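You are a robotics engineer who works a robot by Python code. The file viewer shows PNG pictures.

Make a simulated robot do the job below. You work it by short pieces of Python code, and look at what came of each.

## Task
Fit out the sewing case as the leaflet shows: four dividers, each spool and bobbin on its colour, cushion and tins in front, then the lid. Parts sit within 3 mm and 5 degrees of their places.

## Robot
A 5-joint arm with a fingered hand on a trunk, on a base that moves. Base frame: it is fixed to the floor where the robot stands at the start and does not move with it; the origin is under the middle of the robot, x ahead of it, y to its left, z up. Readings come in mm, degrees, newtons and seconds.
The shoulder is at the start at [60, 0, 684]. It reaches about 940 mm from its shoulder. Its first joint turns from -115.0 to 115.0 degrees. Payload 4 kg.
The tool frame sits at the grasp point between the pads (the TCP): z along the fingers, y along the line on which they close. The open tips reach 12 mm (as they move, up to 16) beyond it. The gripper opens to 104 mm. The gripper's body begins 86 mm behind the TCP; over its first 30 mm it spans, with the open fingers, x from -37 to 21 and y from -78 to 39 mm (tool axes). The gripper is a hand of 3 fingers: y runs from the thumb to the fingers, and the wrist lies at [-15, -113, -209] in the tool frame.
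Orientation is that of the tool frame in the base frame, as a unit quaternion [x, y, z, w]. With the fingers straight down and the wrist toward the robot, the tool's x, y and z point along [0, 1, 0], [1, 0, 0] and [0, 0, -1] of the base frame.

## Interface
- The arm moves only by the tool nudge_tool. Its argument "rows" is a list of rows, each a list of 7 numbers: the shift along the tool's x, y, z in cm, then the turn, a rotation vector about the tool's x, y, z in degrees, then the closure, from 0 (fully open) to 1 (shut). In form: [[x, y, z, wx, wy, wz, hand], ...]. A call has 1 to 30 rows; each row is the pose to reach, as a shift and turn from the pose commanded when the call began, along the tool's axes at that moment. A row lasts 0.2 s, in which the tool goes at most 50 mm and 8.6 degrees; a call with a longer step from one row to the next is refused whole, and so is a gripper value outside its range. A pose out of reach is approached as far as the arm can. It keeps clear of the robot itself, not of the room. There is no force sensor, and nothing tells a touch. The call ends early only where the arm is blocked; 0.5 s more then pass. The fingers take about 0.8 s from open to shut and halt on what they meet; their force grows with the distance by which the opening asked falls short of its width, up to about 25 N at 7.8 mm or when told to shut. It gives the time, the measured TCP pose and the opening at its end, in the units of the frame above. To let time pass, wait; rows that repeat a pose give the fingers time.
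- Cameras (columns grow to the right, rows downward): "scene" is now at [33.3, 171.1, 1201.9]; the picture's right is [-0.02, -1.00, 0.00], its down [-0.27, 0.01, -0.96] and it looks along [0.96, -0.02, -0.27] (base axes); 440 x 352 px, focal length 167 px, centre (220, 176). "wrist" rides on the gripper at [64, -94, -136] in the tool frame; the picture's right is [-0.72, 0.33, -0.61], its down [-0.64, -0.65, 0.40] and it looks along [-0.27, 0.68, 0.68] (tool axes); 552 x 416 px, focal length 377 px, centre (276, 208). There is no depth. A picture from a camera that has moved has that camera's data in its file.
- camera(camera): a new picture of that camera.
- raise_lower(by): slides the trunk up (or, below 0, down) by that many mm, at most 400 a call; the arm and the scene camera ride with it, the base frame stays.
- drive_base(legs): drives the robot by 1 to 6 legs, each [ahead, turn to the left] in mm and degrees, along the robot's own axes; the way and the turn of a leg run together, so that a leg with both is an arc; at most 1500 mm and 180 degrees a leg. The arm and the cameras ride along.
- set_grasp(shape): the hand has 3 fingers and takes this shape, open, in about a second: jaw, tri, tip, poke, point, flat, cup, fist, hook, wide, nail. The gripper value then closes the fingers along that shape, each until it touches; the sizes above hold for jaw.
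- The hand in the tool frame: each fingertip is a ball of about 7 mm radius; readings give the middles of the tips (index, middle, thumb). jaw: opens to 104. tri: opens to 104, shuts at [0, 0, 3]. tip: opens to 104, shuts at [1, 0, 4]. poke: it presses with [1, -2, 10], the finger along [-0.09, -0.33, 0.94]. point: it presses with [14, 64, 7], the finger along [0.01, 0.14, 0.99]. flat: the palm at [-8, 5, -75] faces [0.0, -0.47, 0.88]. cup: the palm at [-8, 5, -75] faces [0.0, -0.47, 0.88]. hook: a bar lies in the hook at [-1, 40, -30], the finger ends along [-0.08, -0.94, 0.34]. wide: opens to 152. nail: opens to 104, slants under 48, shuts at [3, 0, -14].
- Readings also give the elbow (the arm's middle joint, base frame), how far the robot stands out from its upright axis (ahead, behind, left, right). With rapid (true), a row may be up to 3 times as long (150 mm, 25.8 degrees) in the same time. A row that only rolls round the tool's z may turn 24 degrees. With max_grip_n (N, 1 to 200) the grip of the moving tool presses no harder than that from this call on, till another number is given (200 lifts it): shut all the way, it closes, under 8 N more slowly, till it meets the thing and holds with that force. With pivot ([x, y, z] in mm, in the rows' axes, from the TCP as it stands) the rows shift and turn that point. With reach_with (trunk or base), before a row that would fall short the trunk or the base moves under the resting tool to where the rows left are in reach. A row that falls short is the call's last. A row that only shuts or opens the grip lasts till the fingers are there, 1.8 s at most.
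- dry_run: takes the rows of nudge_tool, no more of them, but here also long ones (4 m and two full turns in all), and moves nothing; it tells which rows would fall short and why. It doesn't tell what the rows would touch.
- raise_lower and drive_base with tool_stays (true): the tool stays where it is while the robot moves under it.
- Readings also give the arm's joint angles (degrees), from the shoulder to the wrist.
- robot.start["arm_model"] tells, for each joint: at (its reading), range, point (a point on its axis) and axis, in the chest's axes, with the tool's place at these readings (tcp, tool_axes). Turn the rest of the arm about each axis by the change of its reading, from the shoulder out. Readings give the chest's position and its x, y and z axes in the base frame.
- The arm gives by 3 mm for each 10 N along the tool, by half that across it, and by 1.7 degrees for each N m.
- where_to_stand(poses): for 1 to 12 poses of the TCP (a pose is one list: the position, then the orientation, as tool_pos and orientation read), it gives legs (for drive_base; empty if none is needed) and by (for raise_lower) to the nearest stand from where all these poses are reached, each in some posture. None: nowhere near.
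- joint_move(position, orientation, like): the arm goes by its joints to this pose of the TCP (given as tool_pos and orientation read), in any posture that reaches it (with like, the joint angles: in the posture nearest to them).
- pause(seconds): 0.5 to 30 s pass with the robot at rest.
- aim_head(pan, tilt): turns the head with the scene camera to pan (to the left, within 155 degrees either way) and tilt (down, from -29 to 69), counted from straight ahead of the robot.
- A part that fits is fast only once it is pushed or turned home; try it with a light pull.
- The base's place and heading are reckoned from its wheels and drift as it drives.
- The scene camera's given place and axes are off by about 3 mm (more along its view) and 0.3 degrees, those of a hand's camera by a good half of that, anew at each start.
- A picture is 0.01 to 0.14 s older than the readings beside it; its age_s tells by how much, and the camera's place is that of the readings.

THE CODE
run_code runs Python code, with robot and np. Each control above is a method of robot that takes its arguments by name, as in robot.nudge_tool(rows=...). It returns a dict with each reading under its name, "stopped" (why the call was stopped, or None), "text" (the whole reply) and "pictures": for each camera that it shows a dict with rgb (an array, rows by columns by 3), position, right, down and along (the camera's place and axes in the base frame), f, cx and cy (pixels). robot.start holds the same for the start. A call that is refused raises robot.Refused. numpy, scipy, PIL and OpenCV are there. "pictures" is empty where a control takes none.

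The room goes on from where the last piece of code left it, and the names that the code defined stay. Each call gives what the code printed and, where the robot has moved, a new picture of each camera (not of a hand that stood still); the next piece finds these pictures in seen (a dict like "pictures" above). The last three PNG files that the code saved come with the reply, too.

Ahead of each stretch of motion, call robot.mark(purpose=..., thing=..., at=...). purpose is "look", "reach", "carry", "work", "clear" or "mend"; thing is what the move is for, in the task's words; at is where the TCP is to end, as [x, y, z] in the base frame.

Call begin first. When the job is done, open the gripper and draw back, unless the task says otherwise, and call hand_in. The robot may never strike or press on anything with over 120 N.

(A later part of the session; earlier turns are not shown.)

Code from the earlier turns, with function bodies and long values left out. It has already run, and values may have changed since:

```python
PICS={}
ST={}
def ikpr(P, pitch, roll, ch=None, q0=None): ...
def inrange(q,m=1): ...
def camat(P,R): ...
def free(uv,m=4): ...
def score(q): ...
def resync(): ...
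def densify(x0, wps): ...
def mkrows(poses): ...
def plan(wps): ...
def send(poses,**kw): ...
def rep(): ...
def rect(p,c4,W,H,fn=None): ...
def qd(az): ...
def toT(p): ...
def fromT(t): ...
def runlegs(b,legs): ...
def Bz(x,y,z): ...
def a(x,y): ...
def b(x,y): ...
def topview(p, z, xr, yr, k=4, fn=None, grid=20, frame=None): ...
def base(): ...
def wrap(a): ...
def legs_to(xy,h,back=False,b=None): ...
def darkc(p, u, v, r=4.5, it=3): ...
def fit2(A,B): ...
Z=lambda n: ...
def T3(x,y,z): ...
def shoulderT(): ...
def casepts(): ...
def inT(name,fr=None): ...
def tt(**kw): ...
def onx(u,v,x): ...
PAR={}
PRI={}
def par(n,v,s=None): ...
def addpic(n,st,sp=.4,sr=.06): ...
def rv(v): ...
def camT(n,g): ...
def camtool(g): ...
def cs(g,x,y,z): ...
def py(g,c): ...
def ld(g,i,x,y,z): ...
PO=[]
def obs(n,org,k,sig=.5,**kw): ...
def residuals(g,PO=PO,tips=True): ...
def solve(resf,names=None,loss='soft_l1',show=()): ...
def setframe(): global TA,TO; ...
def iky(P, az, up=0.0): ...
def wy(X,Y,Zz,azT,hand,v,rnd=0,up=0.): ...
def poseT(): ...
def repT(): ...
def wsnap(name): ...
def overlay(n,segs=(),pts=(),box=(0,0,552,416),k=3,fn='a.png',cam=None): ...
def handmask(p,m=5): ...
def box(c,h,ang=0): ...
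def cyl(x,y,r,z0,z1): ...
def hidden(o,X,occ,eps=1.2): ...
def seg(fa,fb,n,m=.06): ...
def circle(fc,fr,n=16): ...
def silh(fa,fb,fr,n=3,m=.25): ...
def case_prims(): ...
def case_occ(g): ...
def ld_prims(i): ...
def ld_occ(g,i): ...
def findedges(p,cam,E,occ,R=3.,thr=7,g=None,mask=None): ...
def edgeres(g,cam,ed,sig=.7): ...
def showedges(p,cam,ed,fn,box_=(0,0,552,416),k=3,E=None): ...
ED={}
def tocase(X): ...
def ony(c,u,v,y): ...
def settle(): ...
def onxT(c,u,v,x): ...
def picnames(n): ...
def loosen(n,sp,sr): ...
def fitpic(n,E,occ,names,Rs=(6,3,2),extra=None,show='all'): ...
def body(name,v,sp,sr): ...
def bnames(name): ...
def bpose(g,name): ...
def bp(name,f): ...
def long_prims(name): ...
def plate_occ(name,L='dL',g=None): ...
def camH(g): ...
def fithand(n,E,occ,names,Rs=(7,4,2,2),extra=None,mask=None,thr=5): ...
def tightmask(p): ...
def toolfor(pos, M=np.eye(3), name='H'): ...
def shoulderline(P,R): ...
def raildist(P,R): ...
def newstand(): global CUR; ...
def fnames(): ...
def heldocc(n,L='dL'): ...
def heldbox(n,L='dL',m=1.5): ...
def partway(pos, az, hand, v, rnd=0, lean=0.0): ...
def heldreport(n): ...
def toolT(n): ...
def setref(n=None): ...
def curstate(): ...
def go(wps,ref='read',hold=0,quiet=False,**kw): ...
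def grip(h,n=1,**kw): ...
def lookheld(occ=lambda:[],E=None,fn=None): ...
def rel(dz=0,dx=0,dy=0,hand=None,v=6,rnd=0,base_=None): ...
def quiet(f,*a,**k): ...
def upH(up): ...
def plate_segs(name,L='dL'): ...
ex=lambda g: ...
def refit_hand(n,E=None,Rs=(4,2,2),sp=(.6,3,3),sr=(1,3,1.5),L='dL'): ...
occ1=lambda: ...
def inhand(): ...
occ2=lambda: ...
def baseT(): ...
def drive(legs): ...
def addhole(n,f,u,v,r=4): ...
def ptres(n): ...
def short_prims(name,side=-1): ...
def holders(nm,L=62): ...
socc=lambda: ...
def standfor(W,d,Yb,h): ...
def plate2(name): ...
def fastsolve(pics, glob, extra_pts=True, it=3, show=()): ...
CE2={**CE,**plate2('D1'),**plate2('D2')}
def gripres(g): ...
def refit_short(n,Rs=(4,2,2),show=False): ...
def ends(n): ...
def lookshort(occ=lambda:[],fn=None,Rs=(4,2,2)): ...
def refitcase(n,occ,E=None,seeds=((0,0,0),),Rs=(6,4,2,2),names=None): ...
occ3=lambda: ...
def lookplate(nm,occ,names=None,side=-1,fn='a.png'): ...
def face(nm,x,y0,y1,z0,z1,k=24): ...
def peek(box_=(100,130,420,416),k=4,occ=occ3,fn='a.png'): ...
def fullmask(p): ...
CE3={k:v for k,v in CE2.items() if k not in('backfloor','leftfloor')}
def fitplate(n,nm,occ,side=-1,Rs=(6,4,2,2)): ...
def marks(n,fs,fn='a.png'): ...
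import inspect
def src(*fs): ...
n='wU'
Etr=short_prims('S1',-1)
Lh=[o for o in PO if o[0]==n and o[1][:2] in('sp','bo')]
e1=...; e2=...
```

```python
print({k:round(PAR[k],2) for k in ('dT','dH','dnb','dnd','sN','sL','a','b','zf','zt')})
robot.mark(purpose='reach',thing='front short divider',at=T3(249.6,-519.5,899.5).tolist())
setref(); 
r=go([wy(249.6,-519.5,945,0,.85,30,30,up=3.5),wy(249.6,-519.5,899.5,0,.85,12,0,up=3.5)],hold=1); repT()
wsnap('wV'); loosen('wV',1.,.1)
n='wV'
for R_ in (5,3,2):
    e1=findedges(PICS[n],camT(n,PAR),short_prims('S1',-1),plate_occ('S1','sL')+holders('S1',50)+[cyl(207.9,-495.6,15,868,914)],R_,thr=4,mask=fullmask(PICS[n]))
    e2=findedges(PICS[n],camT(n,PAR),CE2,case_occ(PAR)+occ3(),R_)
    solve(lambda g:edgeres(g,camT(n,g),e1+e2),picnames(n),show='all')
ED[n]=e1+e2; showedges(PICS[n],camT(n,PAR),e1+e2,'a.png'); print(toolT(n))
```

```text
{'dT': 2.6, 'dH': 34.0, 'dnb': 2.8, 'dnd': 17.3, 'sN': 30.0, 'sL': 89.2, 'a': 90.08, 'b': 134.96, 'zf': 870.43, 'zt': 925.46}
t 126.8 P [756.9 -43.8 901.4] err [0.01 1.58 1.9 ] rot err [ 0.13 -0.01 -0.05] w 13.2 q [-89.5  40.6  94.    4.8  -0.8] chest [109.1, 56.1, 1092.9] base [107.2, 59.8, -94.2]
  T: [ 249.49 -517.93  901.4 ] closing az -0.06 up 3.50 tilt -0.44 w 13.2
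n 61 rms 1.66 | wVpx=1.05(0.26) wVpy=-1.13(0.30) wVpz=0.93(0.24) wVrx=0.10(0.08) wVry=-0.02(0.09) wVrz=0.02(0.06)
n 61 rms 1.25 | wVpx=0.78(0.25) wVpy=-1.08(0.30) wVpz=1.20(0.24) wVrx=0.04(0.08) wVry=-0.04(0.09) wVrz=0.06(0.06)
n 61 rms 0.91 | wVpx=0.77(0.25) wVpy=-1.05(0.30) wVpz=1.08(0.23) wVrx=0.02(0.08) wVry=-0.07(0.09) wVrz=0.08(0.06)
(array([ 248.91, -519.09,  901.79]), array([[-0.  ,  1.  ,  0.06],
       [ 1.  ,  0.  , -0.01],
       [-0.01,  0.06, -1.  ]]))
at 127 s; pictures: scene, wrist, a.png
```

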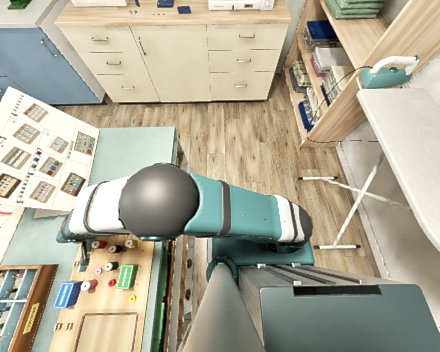

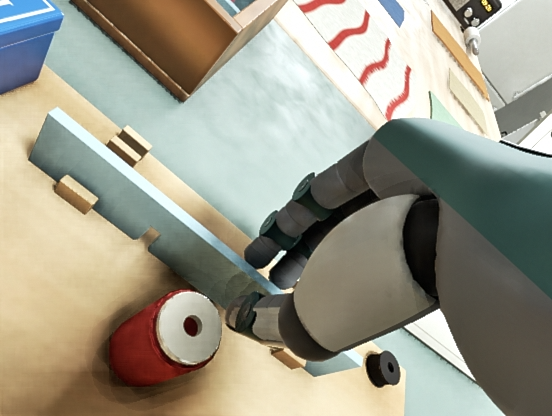

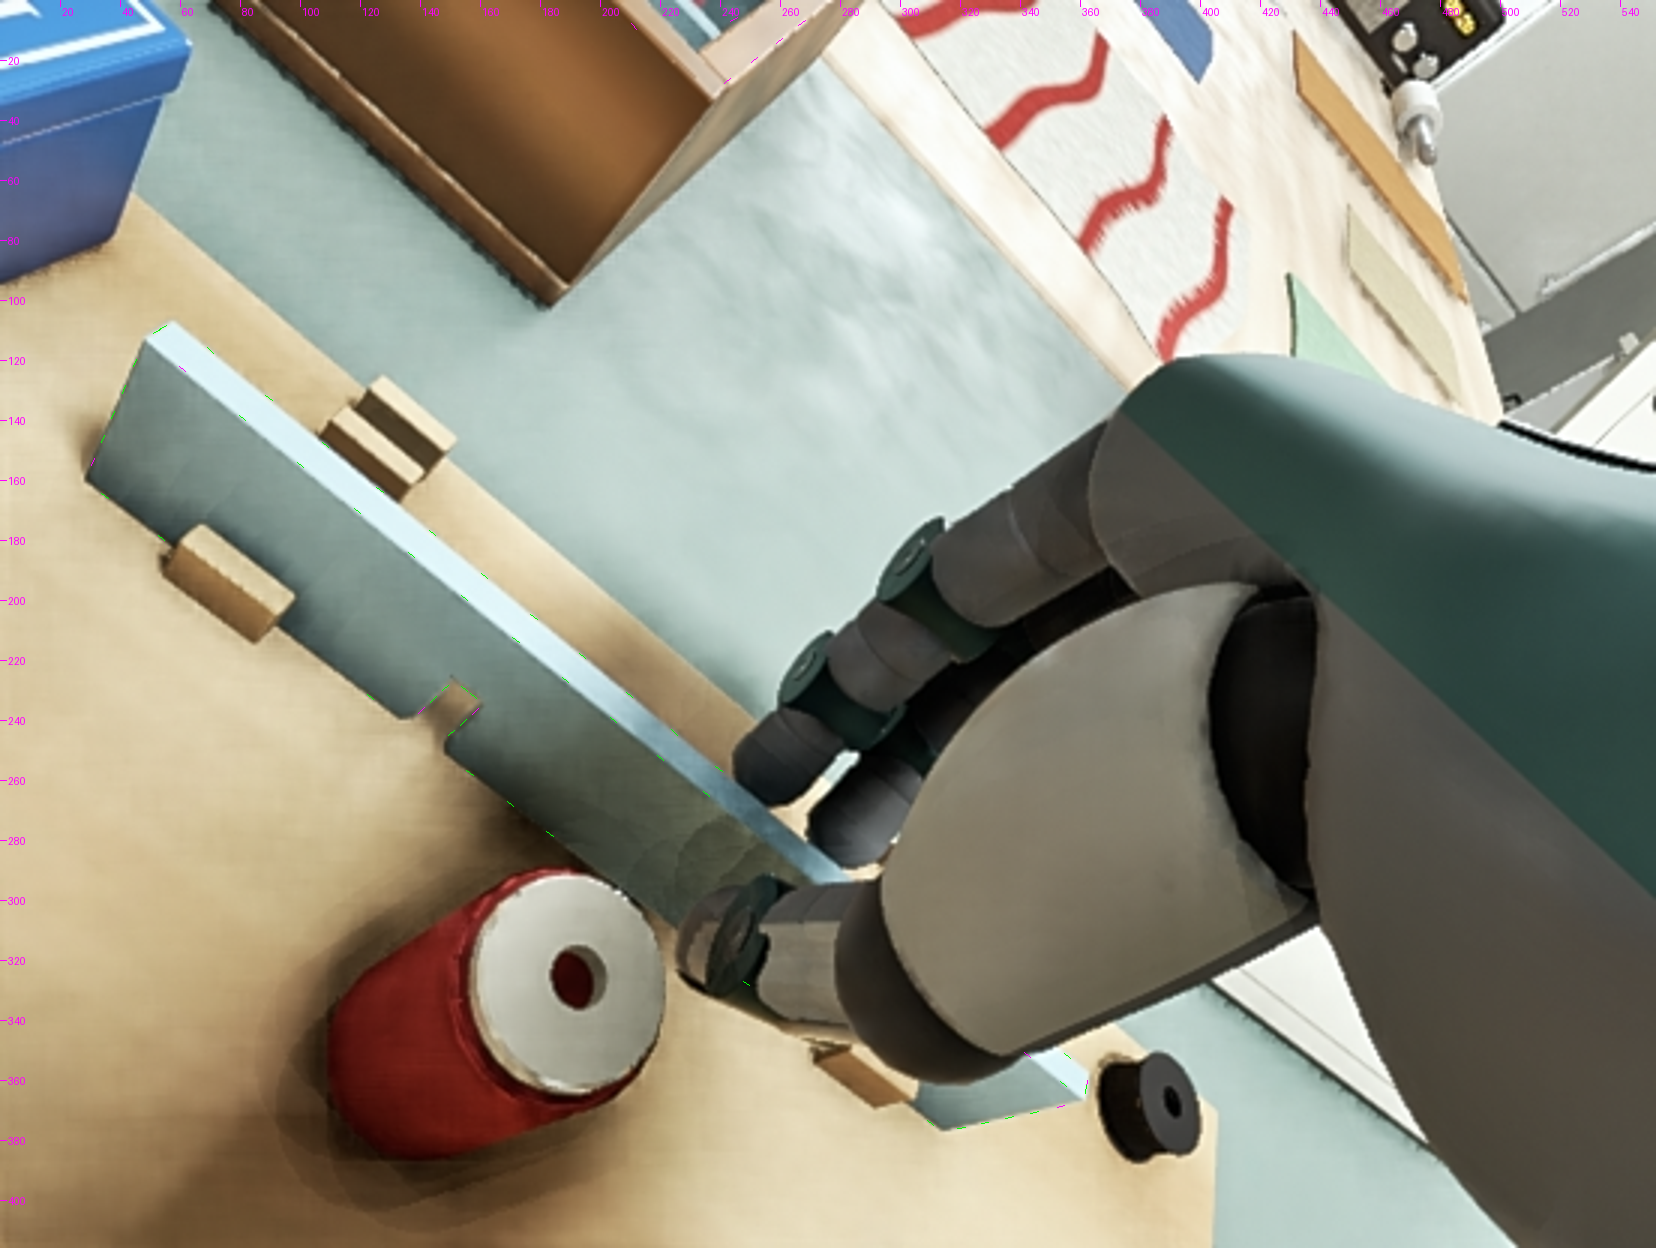

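```python
go([rel(-2.6,dx=.2,v=3)],ref='keep',quiet=True); grip(1.0,max_grip_n=200); print(ST['width'],ST['fingertips'])
robot.mark(purpose='carry',thing='front short divider',at=T3(249.6,-519.5,1010).tolist())
go([rel(14,v=8,rnd=5),rel(111,v=35)],ref='keep',hold=1); repT()
wsnap('wW'); loosen('wW',1.,.1)
body('H',[.85,20.5,4,0,-3.5,0],(3,3,3),(1,3,1.5))
ed=refit_short('wW',(7,4,2,2)); showedges(PICS['wW'],camH(PAR),ed,'a.png')
```

```text
0.2 [[6.6, 6.2, 4.9], [-10.4, 8.3, 3.9], [-0.6, -6.1, 2.9]]
t 130.3 P [ 757.1  -45.  1011.8] err [0.01 0.39 3.9 ] rot err [-0.03 -0.01  0.03] w 0.2 q [-89.5  30.8  90.5  18.2  -0.8] chest [109.1, 56.2, 1092.8] base [107.2, 59.8, -94.2]
  T: [ 249.78 -519.11 1011.8 ] closing az 0.03 up 3.51 tilt -0.60 w 0.2
n 57 rms 0.63 | 
n 63 rms 0.61 | 
n 63 rms 0.56 | 
n 63 rms 0.57 | Hx=1.73(0.16) Hy=21.02(0.17) Hz=4.13(0.21) Ha=0.39(0.21) Hb=4.13(0.23) Hc=0.48(0.14)
at 130 s; pictures: scene, wrist, a.png
```

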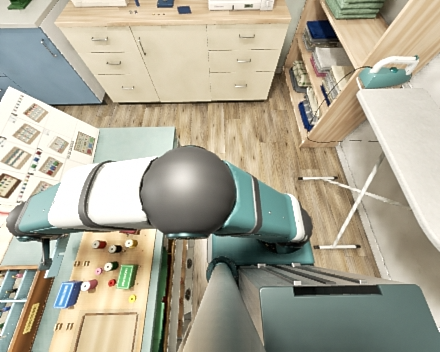

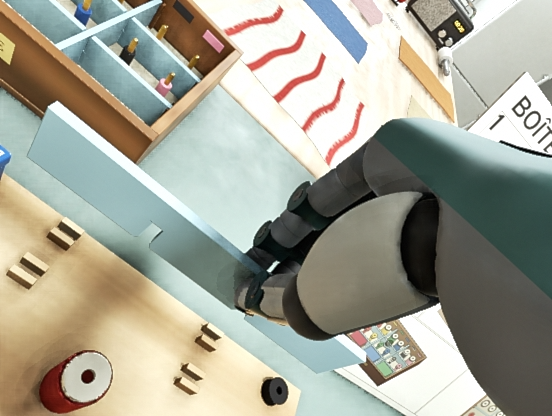

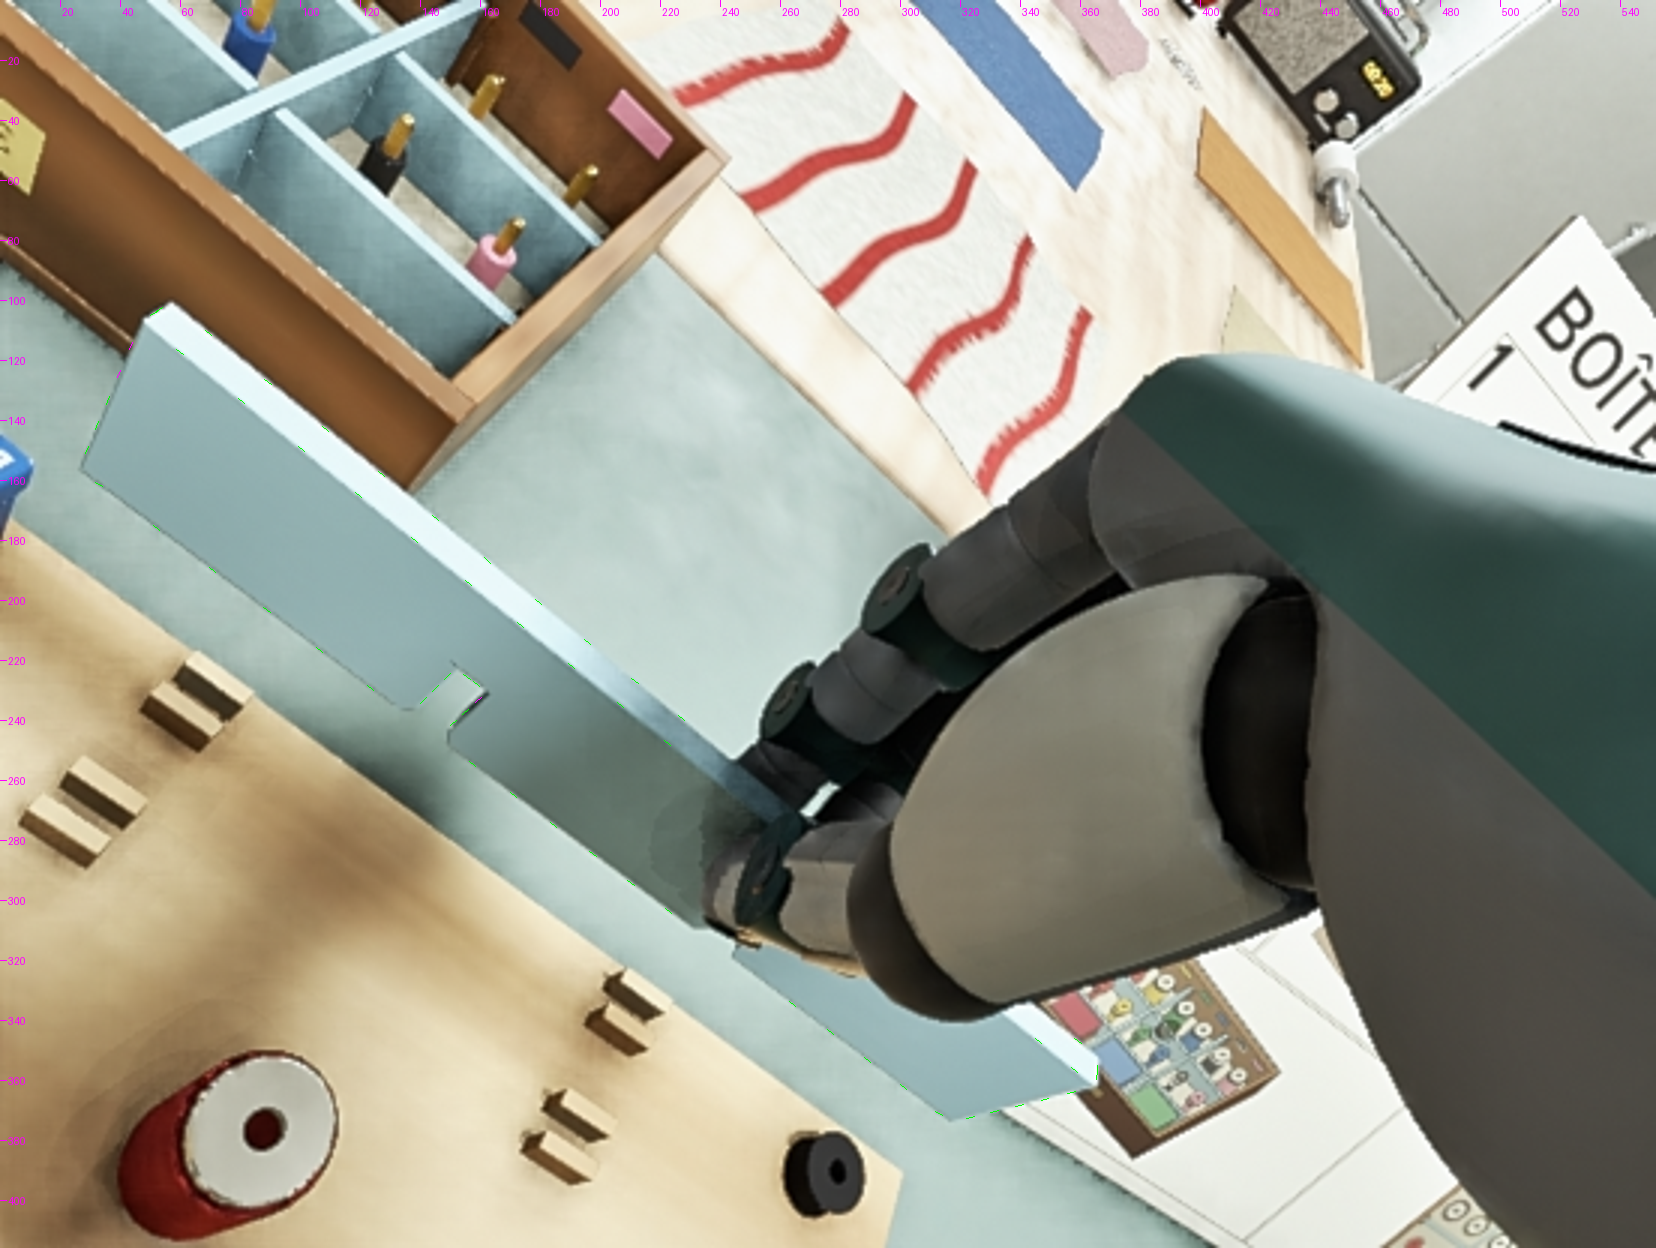

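```python
robot.mark(purpose='carry',thing='front short divider',at=T3(432,-244.3,1010).tolist())
b=baseT(); th=-180-b[2]
drive([[b[1],0],[404*np.radians(th),th],[-400,0]])
wsnap('wX'); loosen('wX',.8,.1); repT()
marks('wX',('sp','bo','FR','BR','FL','BL','st','bt'))
```

```text
plan [ 397.72  404.17 -180.  ]
None t 139.0 base T [ 397.77  424.46 -177.48]
  T: [ 374.55 -235.85 1010.1 ] closing az -87.37 up 3.56 tilt -0.41 w 0.2
at 139 s; pictures: scene, wrist, a.png
```

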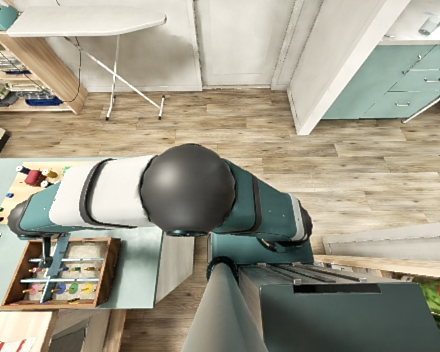

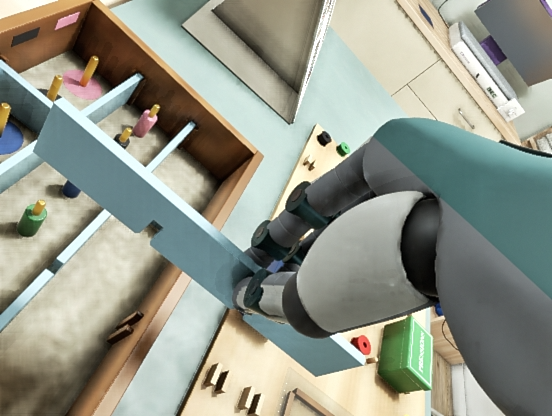

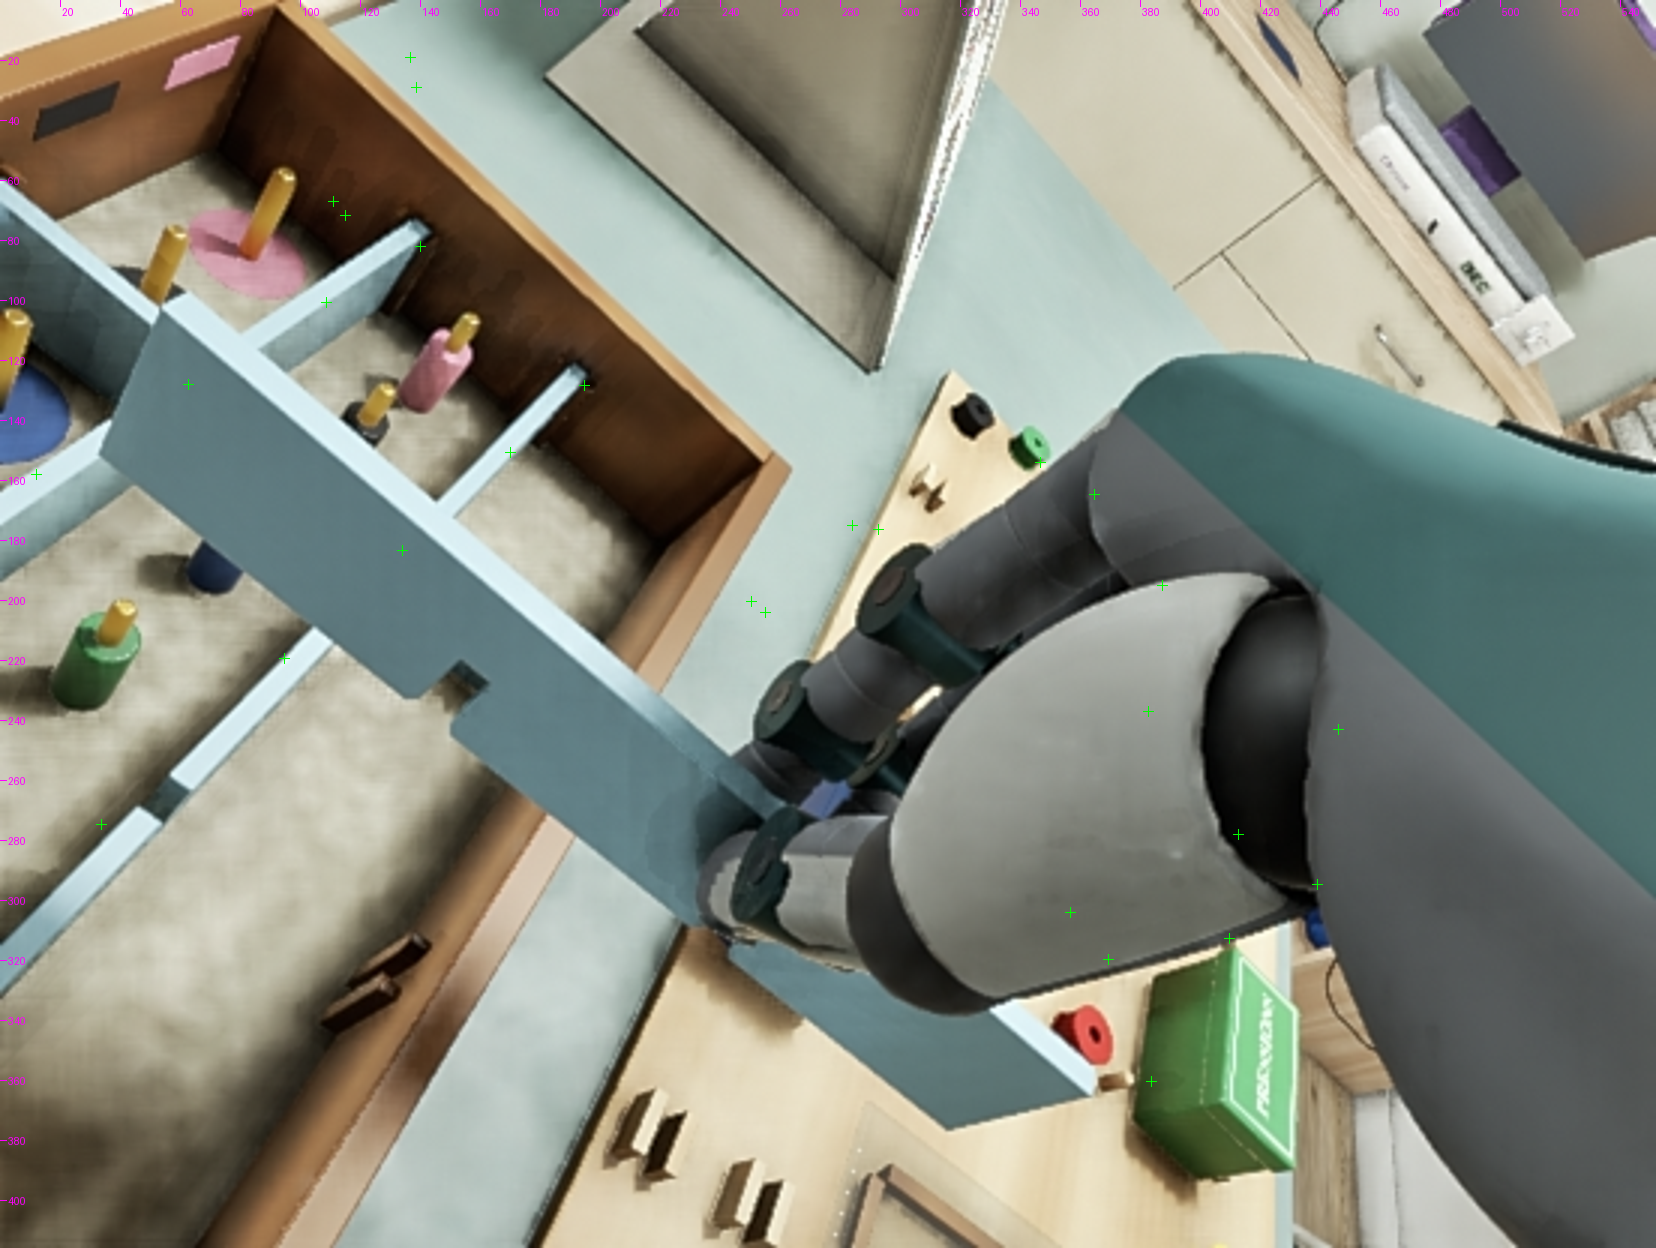

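```python
obs('wX',(0,0),3,1.,FRto=(791,468),FRti=(767,458),BRti=(277,8),BRfi=(218,148),FRfi=(662,541),bt_pink=(468,322),bt_green=(122,611),bo_black=(980,409),bo_green=(1036,441),bo_red=(1094,1034))
solve(ptres('wX'),fnames(),show='all'); print(ptres('wX')(PAR).round(1))
body('H',inhand(),(3,3,3),(1,3,1.5)); ed=refit_short('wX',(5,3,2,2))
n='wX'; Lh=[o for o in PO if o[0]==n and o[1][:2] in('sp','bo')]
fitpic(n,CE2,lambda:case_occ(PAR)+occ3()+heldbox(n,'sL'),fnames()+picnames(n),Rs=(4,2,2),extra=lambda g:residuals(g,Lh,False))
setframe(); print(baseT(),shoulderT()); repT(); print(toolT(n)[0]); heldreport(n)
showedges(PICS[n],camT(n,PAR),ED[n],'a.png')
tgt=cs(PAR,0,45,965); P_,R_=toolfor(tgt,rv([0,0,-90+PAR['ca']])); print(P_,raildist(P_,R_))
```

```text
n 20 rms 1.23 | ox9=563.25(1.03) oy9=485.07(0.96) oa9=-1.87(0.13)
[ 1.   0.7 -0.5  2.6 -0.4 -1.7 -1.   0.   2.   3.2  1.1 -0.2 -0.3 -1.1  0.  -0.7  0.4 -0.3 -0.2 -0.7]
n 54 rms 3.4 | 
n 63 rms 0.44 | 
n 64 rms 0.42 | 
n 64 rms 0.42 | Hx=2.26(0.16) Hy=21.31(0.17) Hz=4.27(0.20) Ha=0.23(0.21) Hb=3.65(0.23) Hc=-1.34(0.14)
n 175 rms 1.01 | 
n 182 rms 0.69 | ox9=561.20(0.92) oy9=483.28(1.15) oa9=-1.64(0.11) wXpx=-0.02(0.80) wXpy=0.01(0.80) wXpz=-0.15(0.32) wXrx=-0.06(0.07) wXry=0.03(0.07) wXrz=-0.01(0.10)
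n 182 rms 0.66 | ox9=561.20(0.92) oy9=483.27(1.15) oa9=-1.64(0.11) wXpx=-0.02(0.80) wXpy=0.01(0.80) wXpz=-0.12(0.32) wXrx=-0.06(0.07) wXry=0.03(0.07) wXrz=-0.01(0.10)
[401.32 413.51 179.94] [340.69 410.96]
  T: [ 348.37 -245.08 1010.1 ] closing az -89.95 up 3.56 tilt -0.41 w 0.2
[ 348.99 -245.83 1009.91]
held in case frame: x -82.99 y 41.55 top 1014.07 | az -91.19 tilt -0.31 lean 0.19
[ 431.96 -242.82  960.71] (np.float64(-64.5200887567728), np.float64(575.8469740904305), array([465.84, 413.44]))
at 139 s; pictures: a.png
```

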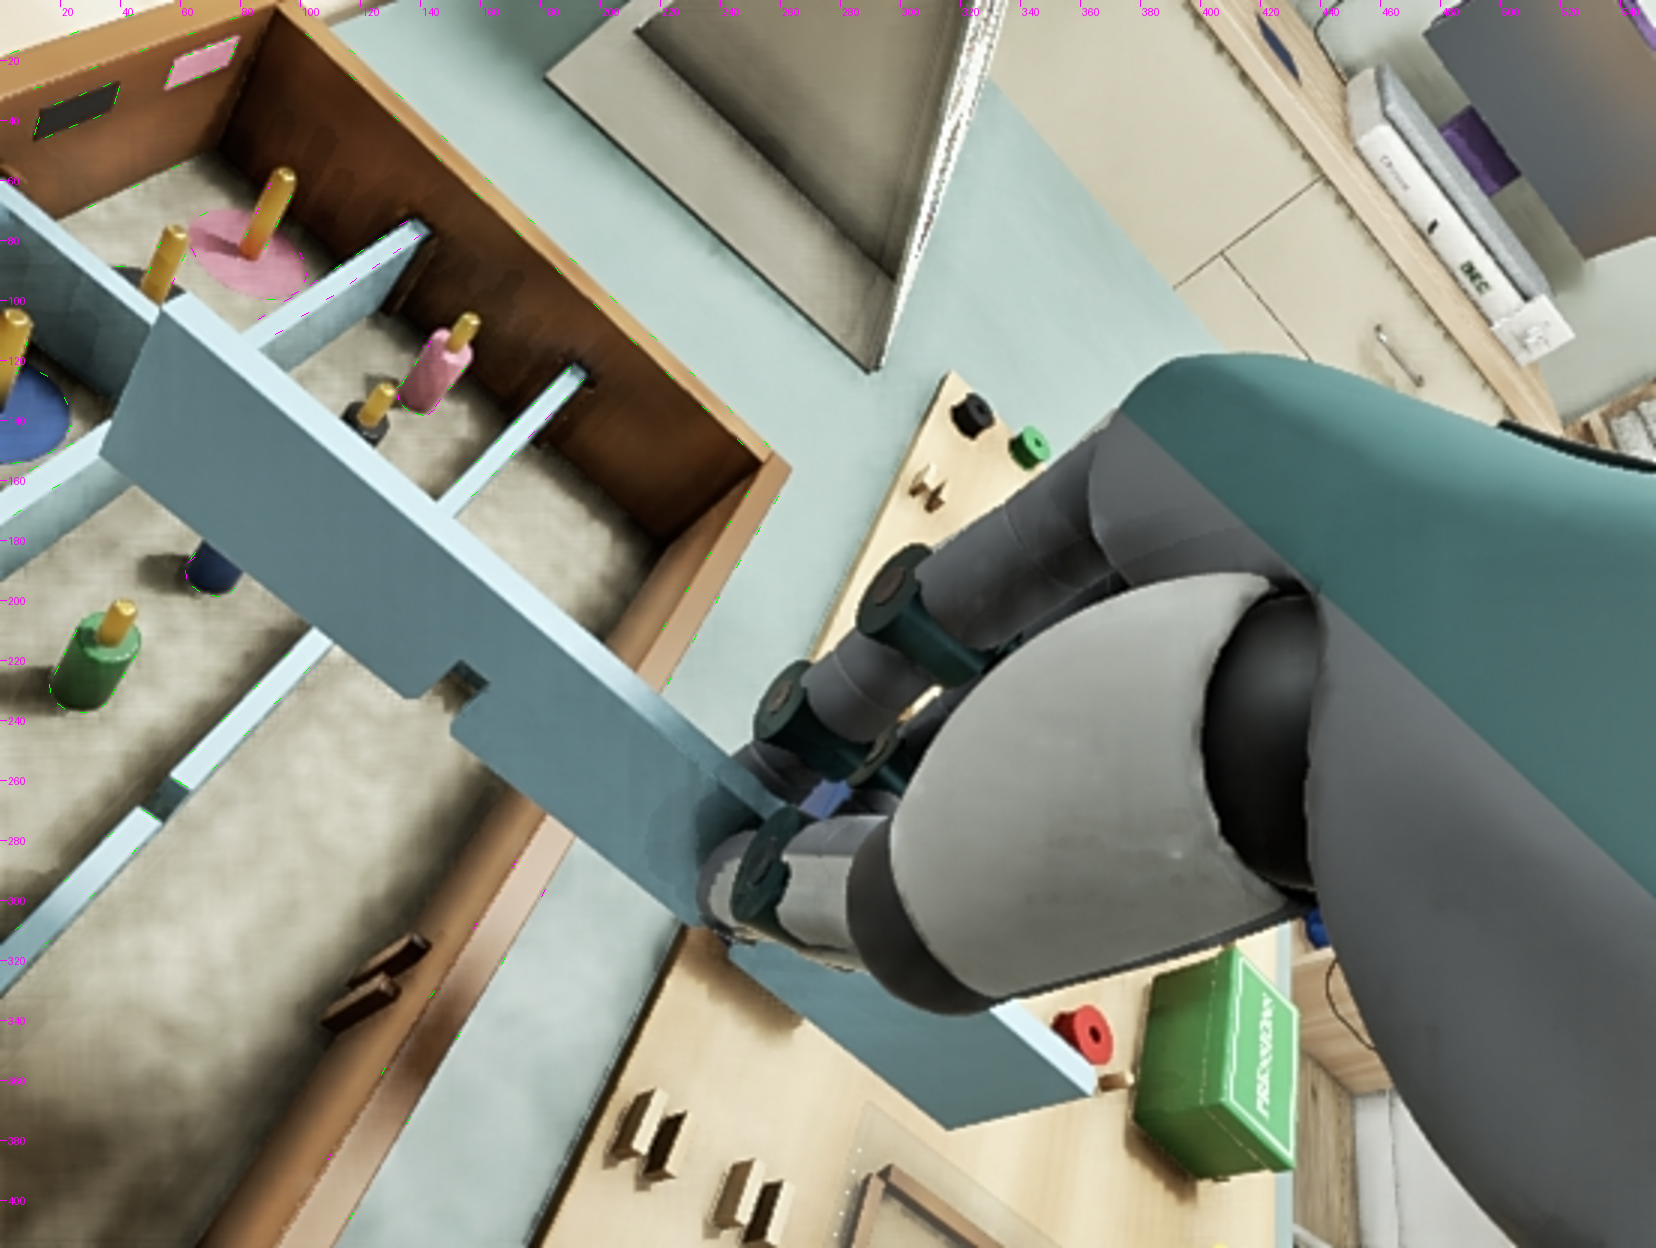

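```python
drive([[-70,0]])
wsnap('wY'); loosen('wY',.8,.1); n='wY'
body('H',inhand(),(3,3,3),(1,3,1.5)); ed=refit_short('wY',(5,3,2,2))
fitpic(n,CE2,lambda:case_occ(PAR)+occ3()+heldbox(n,'sL'),fnames()+picnames(n),Rs=(8,5,3,2,2))
setframe(); print(baseT(),shoulderT()); repT(); print(toolT(n)[0]); heldreport(n)
showedges(PICS[n],camT(n,PAR),ED[n],'a.png')
w=partway(cs(PAR,0,45,965),-90+PAR['ca'],1,20); print(toT(w[0]),w[0][2],partway.tilt,partway.q)
```

```text
plan [471.32 413.44 179.94]
None t 140.4 base T [473.03 410.66 179.94]
n 65 rms 1.16 | 
n 65 rms 1.01 | 
n 65 rms 0.51 | 
n 65 rms 0.51 | Hx=2.30(0.16) Hy=21.29(0.17) Hz=4.11(0.20) Ha=0.18(0.21) Hb=3.88(0.23) Hc=-1.15(0.14)
n 210 rms 3.54 | 
n 213 rms 1.64 | 
n 218 rms 0.72 | 
n 220 rms 0.67 | ox10=560.96(0.93) oy10=484.20(1.22) oa10=-1.71(0.11) wYpx=0.00(0.80) wYpy=-0.00(0.80) wYpz=-0.30(0.28) wYrx=-0.14(0.06) wYry=-0.01(0.08) wYrz=0.00(0.10)
n 220 rms 0.67 | ox10=560.96(0.93) oy10=484.20(1.22) oa10=-1.71(0.11) wYpx=0.00(0.80) wYpy=-0.00(0.80) wYpz=-0.30(0.28) wYrx=-0.14(0.06) wYry=-0.01(0.08) wYrz=0.00(0.10)
[ 472.78  410.32 -179.99] [409.51 409.28]
  T: [ 416.74 -244.85 1010.3 ] closing az -89.88 up 3.56 tilt -0.52 w 0.2
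[ 417.78 -245.5  1009.37]
held in case frame: x -14.21 y 41.81 top 1013.39 | az -91.01 tilt -0.35 lean 0.39
[ 431.98 -242.72] 960.8898944845796 -0.12326930378507343 [-90.73  34.49  93.65  10.97  -0.63]
at 140 s; pictures: scene, wrist, a.png
```

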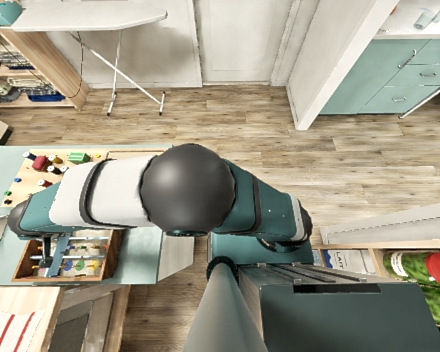

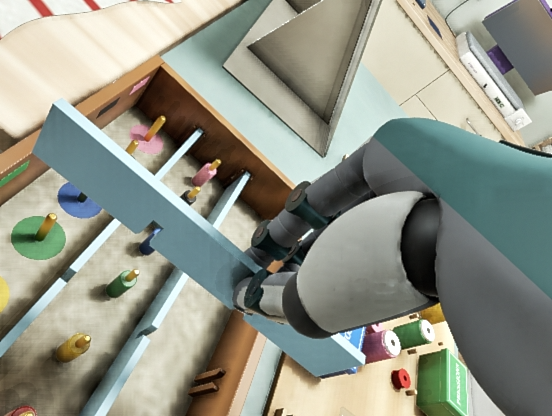

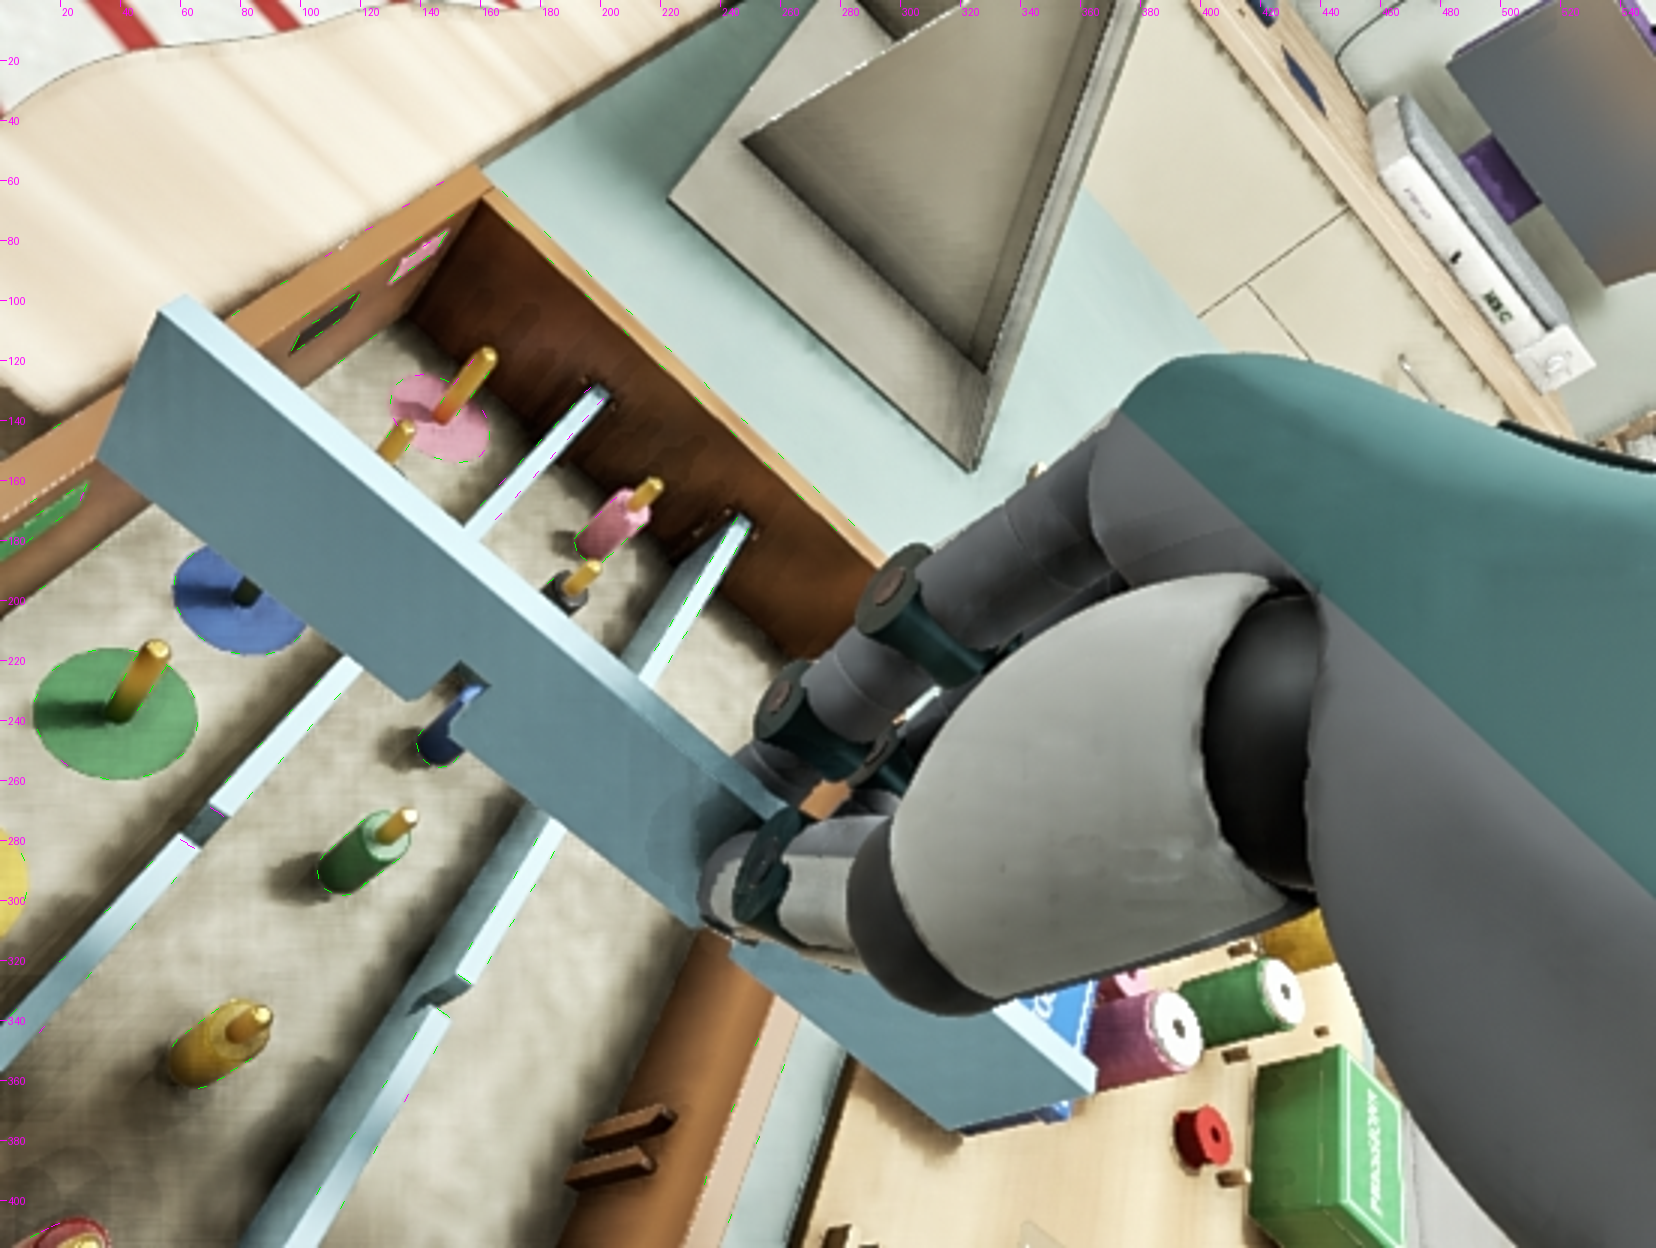

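```python
robot.mark(purpose='carry',thing='front short divider',at=T3(432,-242.7,916).tolist())
occ2_=occ2
w0=partway(cs(PAR,0,45,990),-90+PAR['ca'],1,20,15); w=partway(cs(PAR,0,45,965),-90+PAR['ca'],1,12)
go([w0,w],ref='wY',hold=1)
n=lookshort(lambda:plate_occ('S2','sL'),'b.png'); showedges(PICS[n],camT(n,PAR),ED[n],'a.png')
```

```text
t 142.0 P [986.2 230.4 962. ] err [0.71 1.72 1.11] rot err [-0.03  0.05 -0.03] w 0.2 q [-90.6  34.3  93.8  11.   -0.6] chest [1042.9, 879.1, 1093.3] base [1045.7, 880.3, 178.4]
in hand 60 [ 2.44 21.45  4.    0.09  4.   -1.16]
n 215 rms 0.77 | p22px=-1.40(0.26) p22py=-0.24(0.20) p22pz=-0.12(0.25) p22rx=-0.10(0.06) p22ry=0.07(0.07) p22rz=0.08(0.03)
held in case frame: x 0.42 y 45.49 top 965.30 | az -89.98 tilt -0.35 lean 0.09
far end bottom [89.42 45.59] 930.8 top [89.62 45.54]
far notch bottom [30.22 45.56] 931.1 top [30.42 45.51]
near notch bottom [-29.78  45.53] 931.5 top [-29.57  45.47]
near end bottom [-88.98  45.49] 931.8 top [-88.77  45.44]
at 142 s; pictures: scene, wrist, b.png, a.png
```

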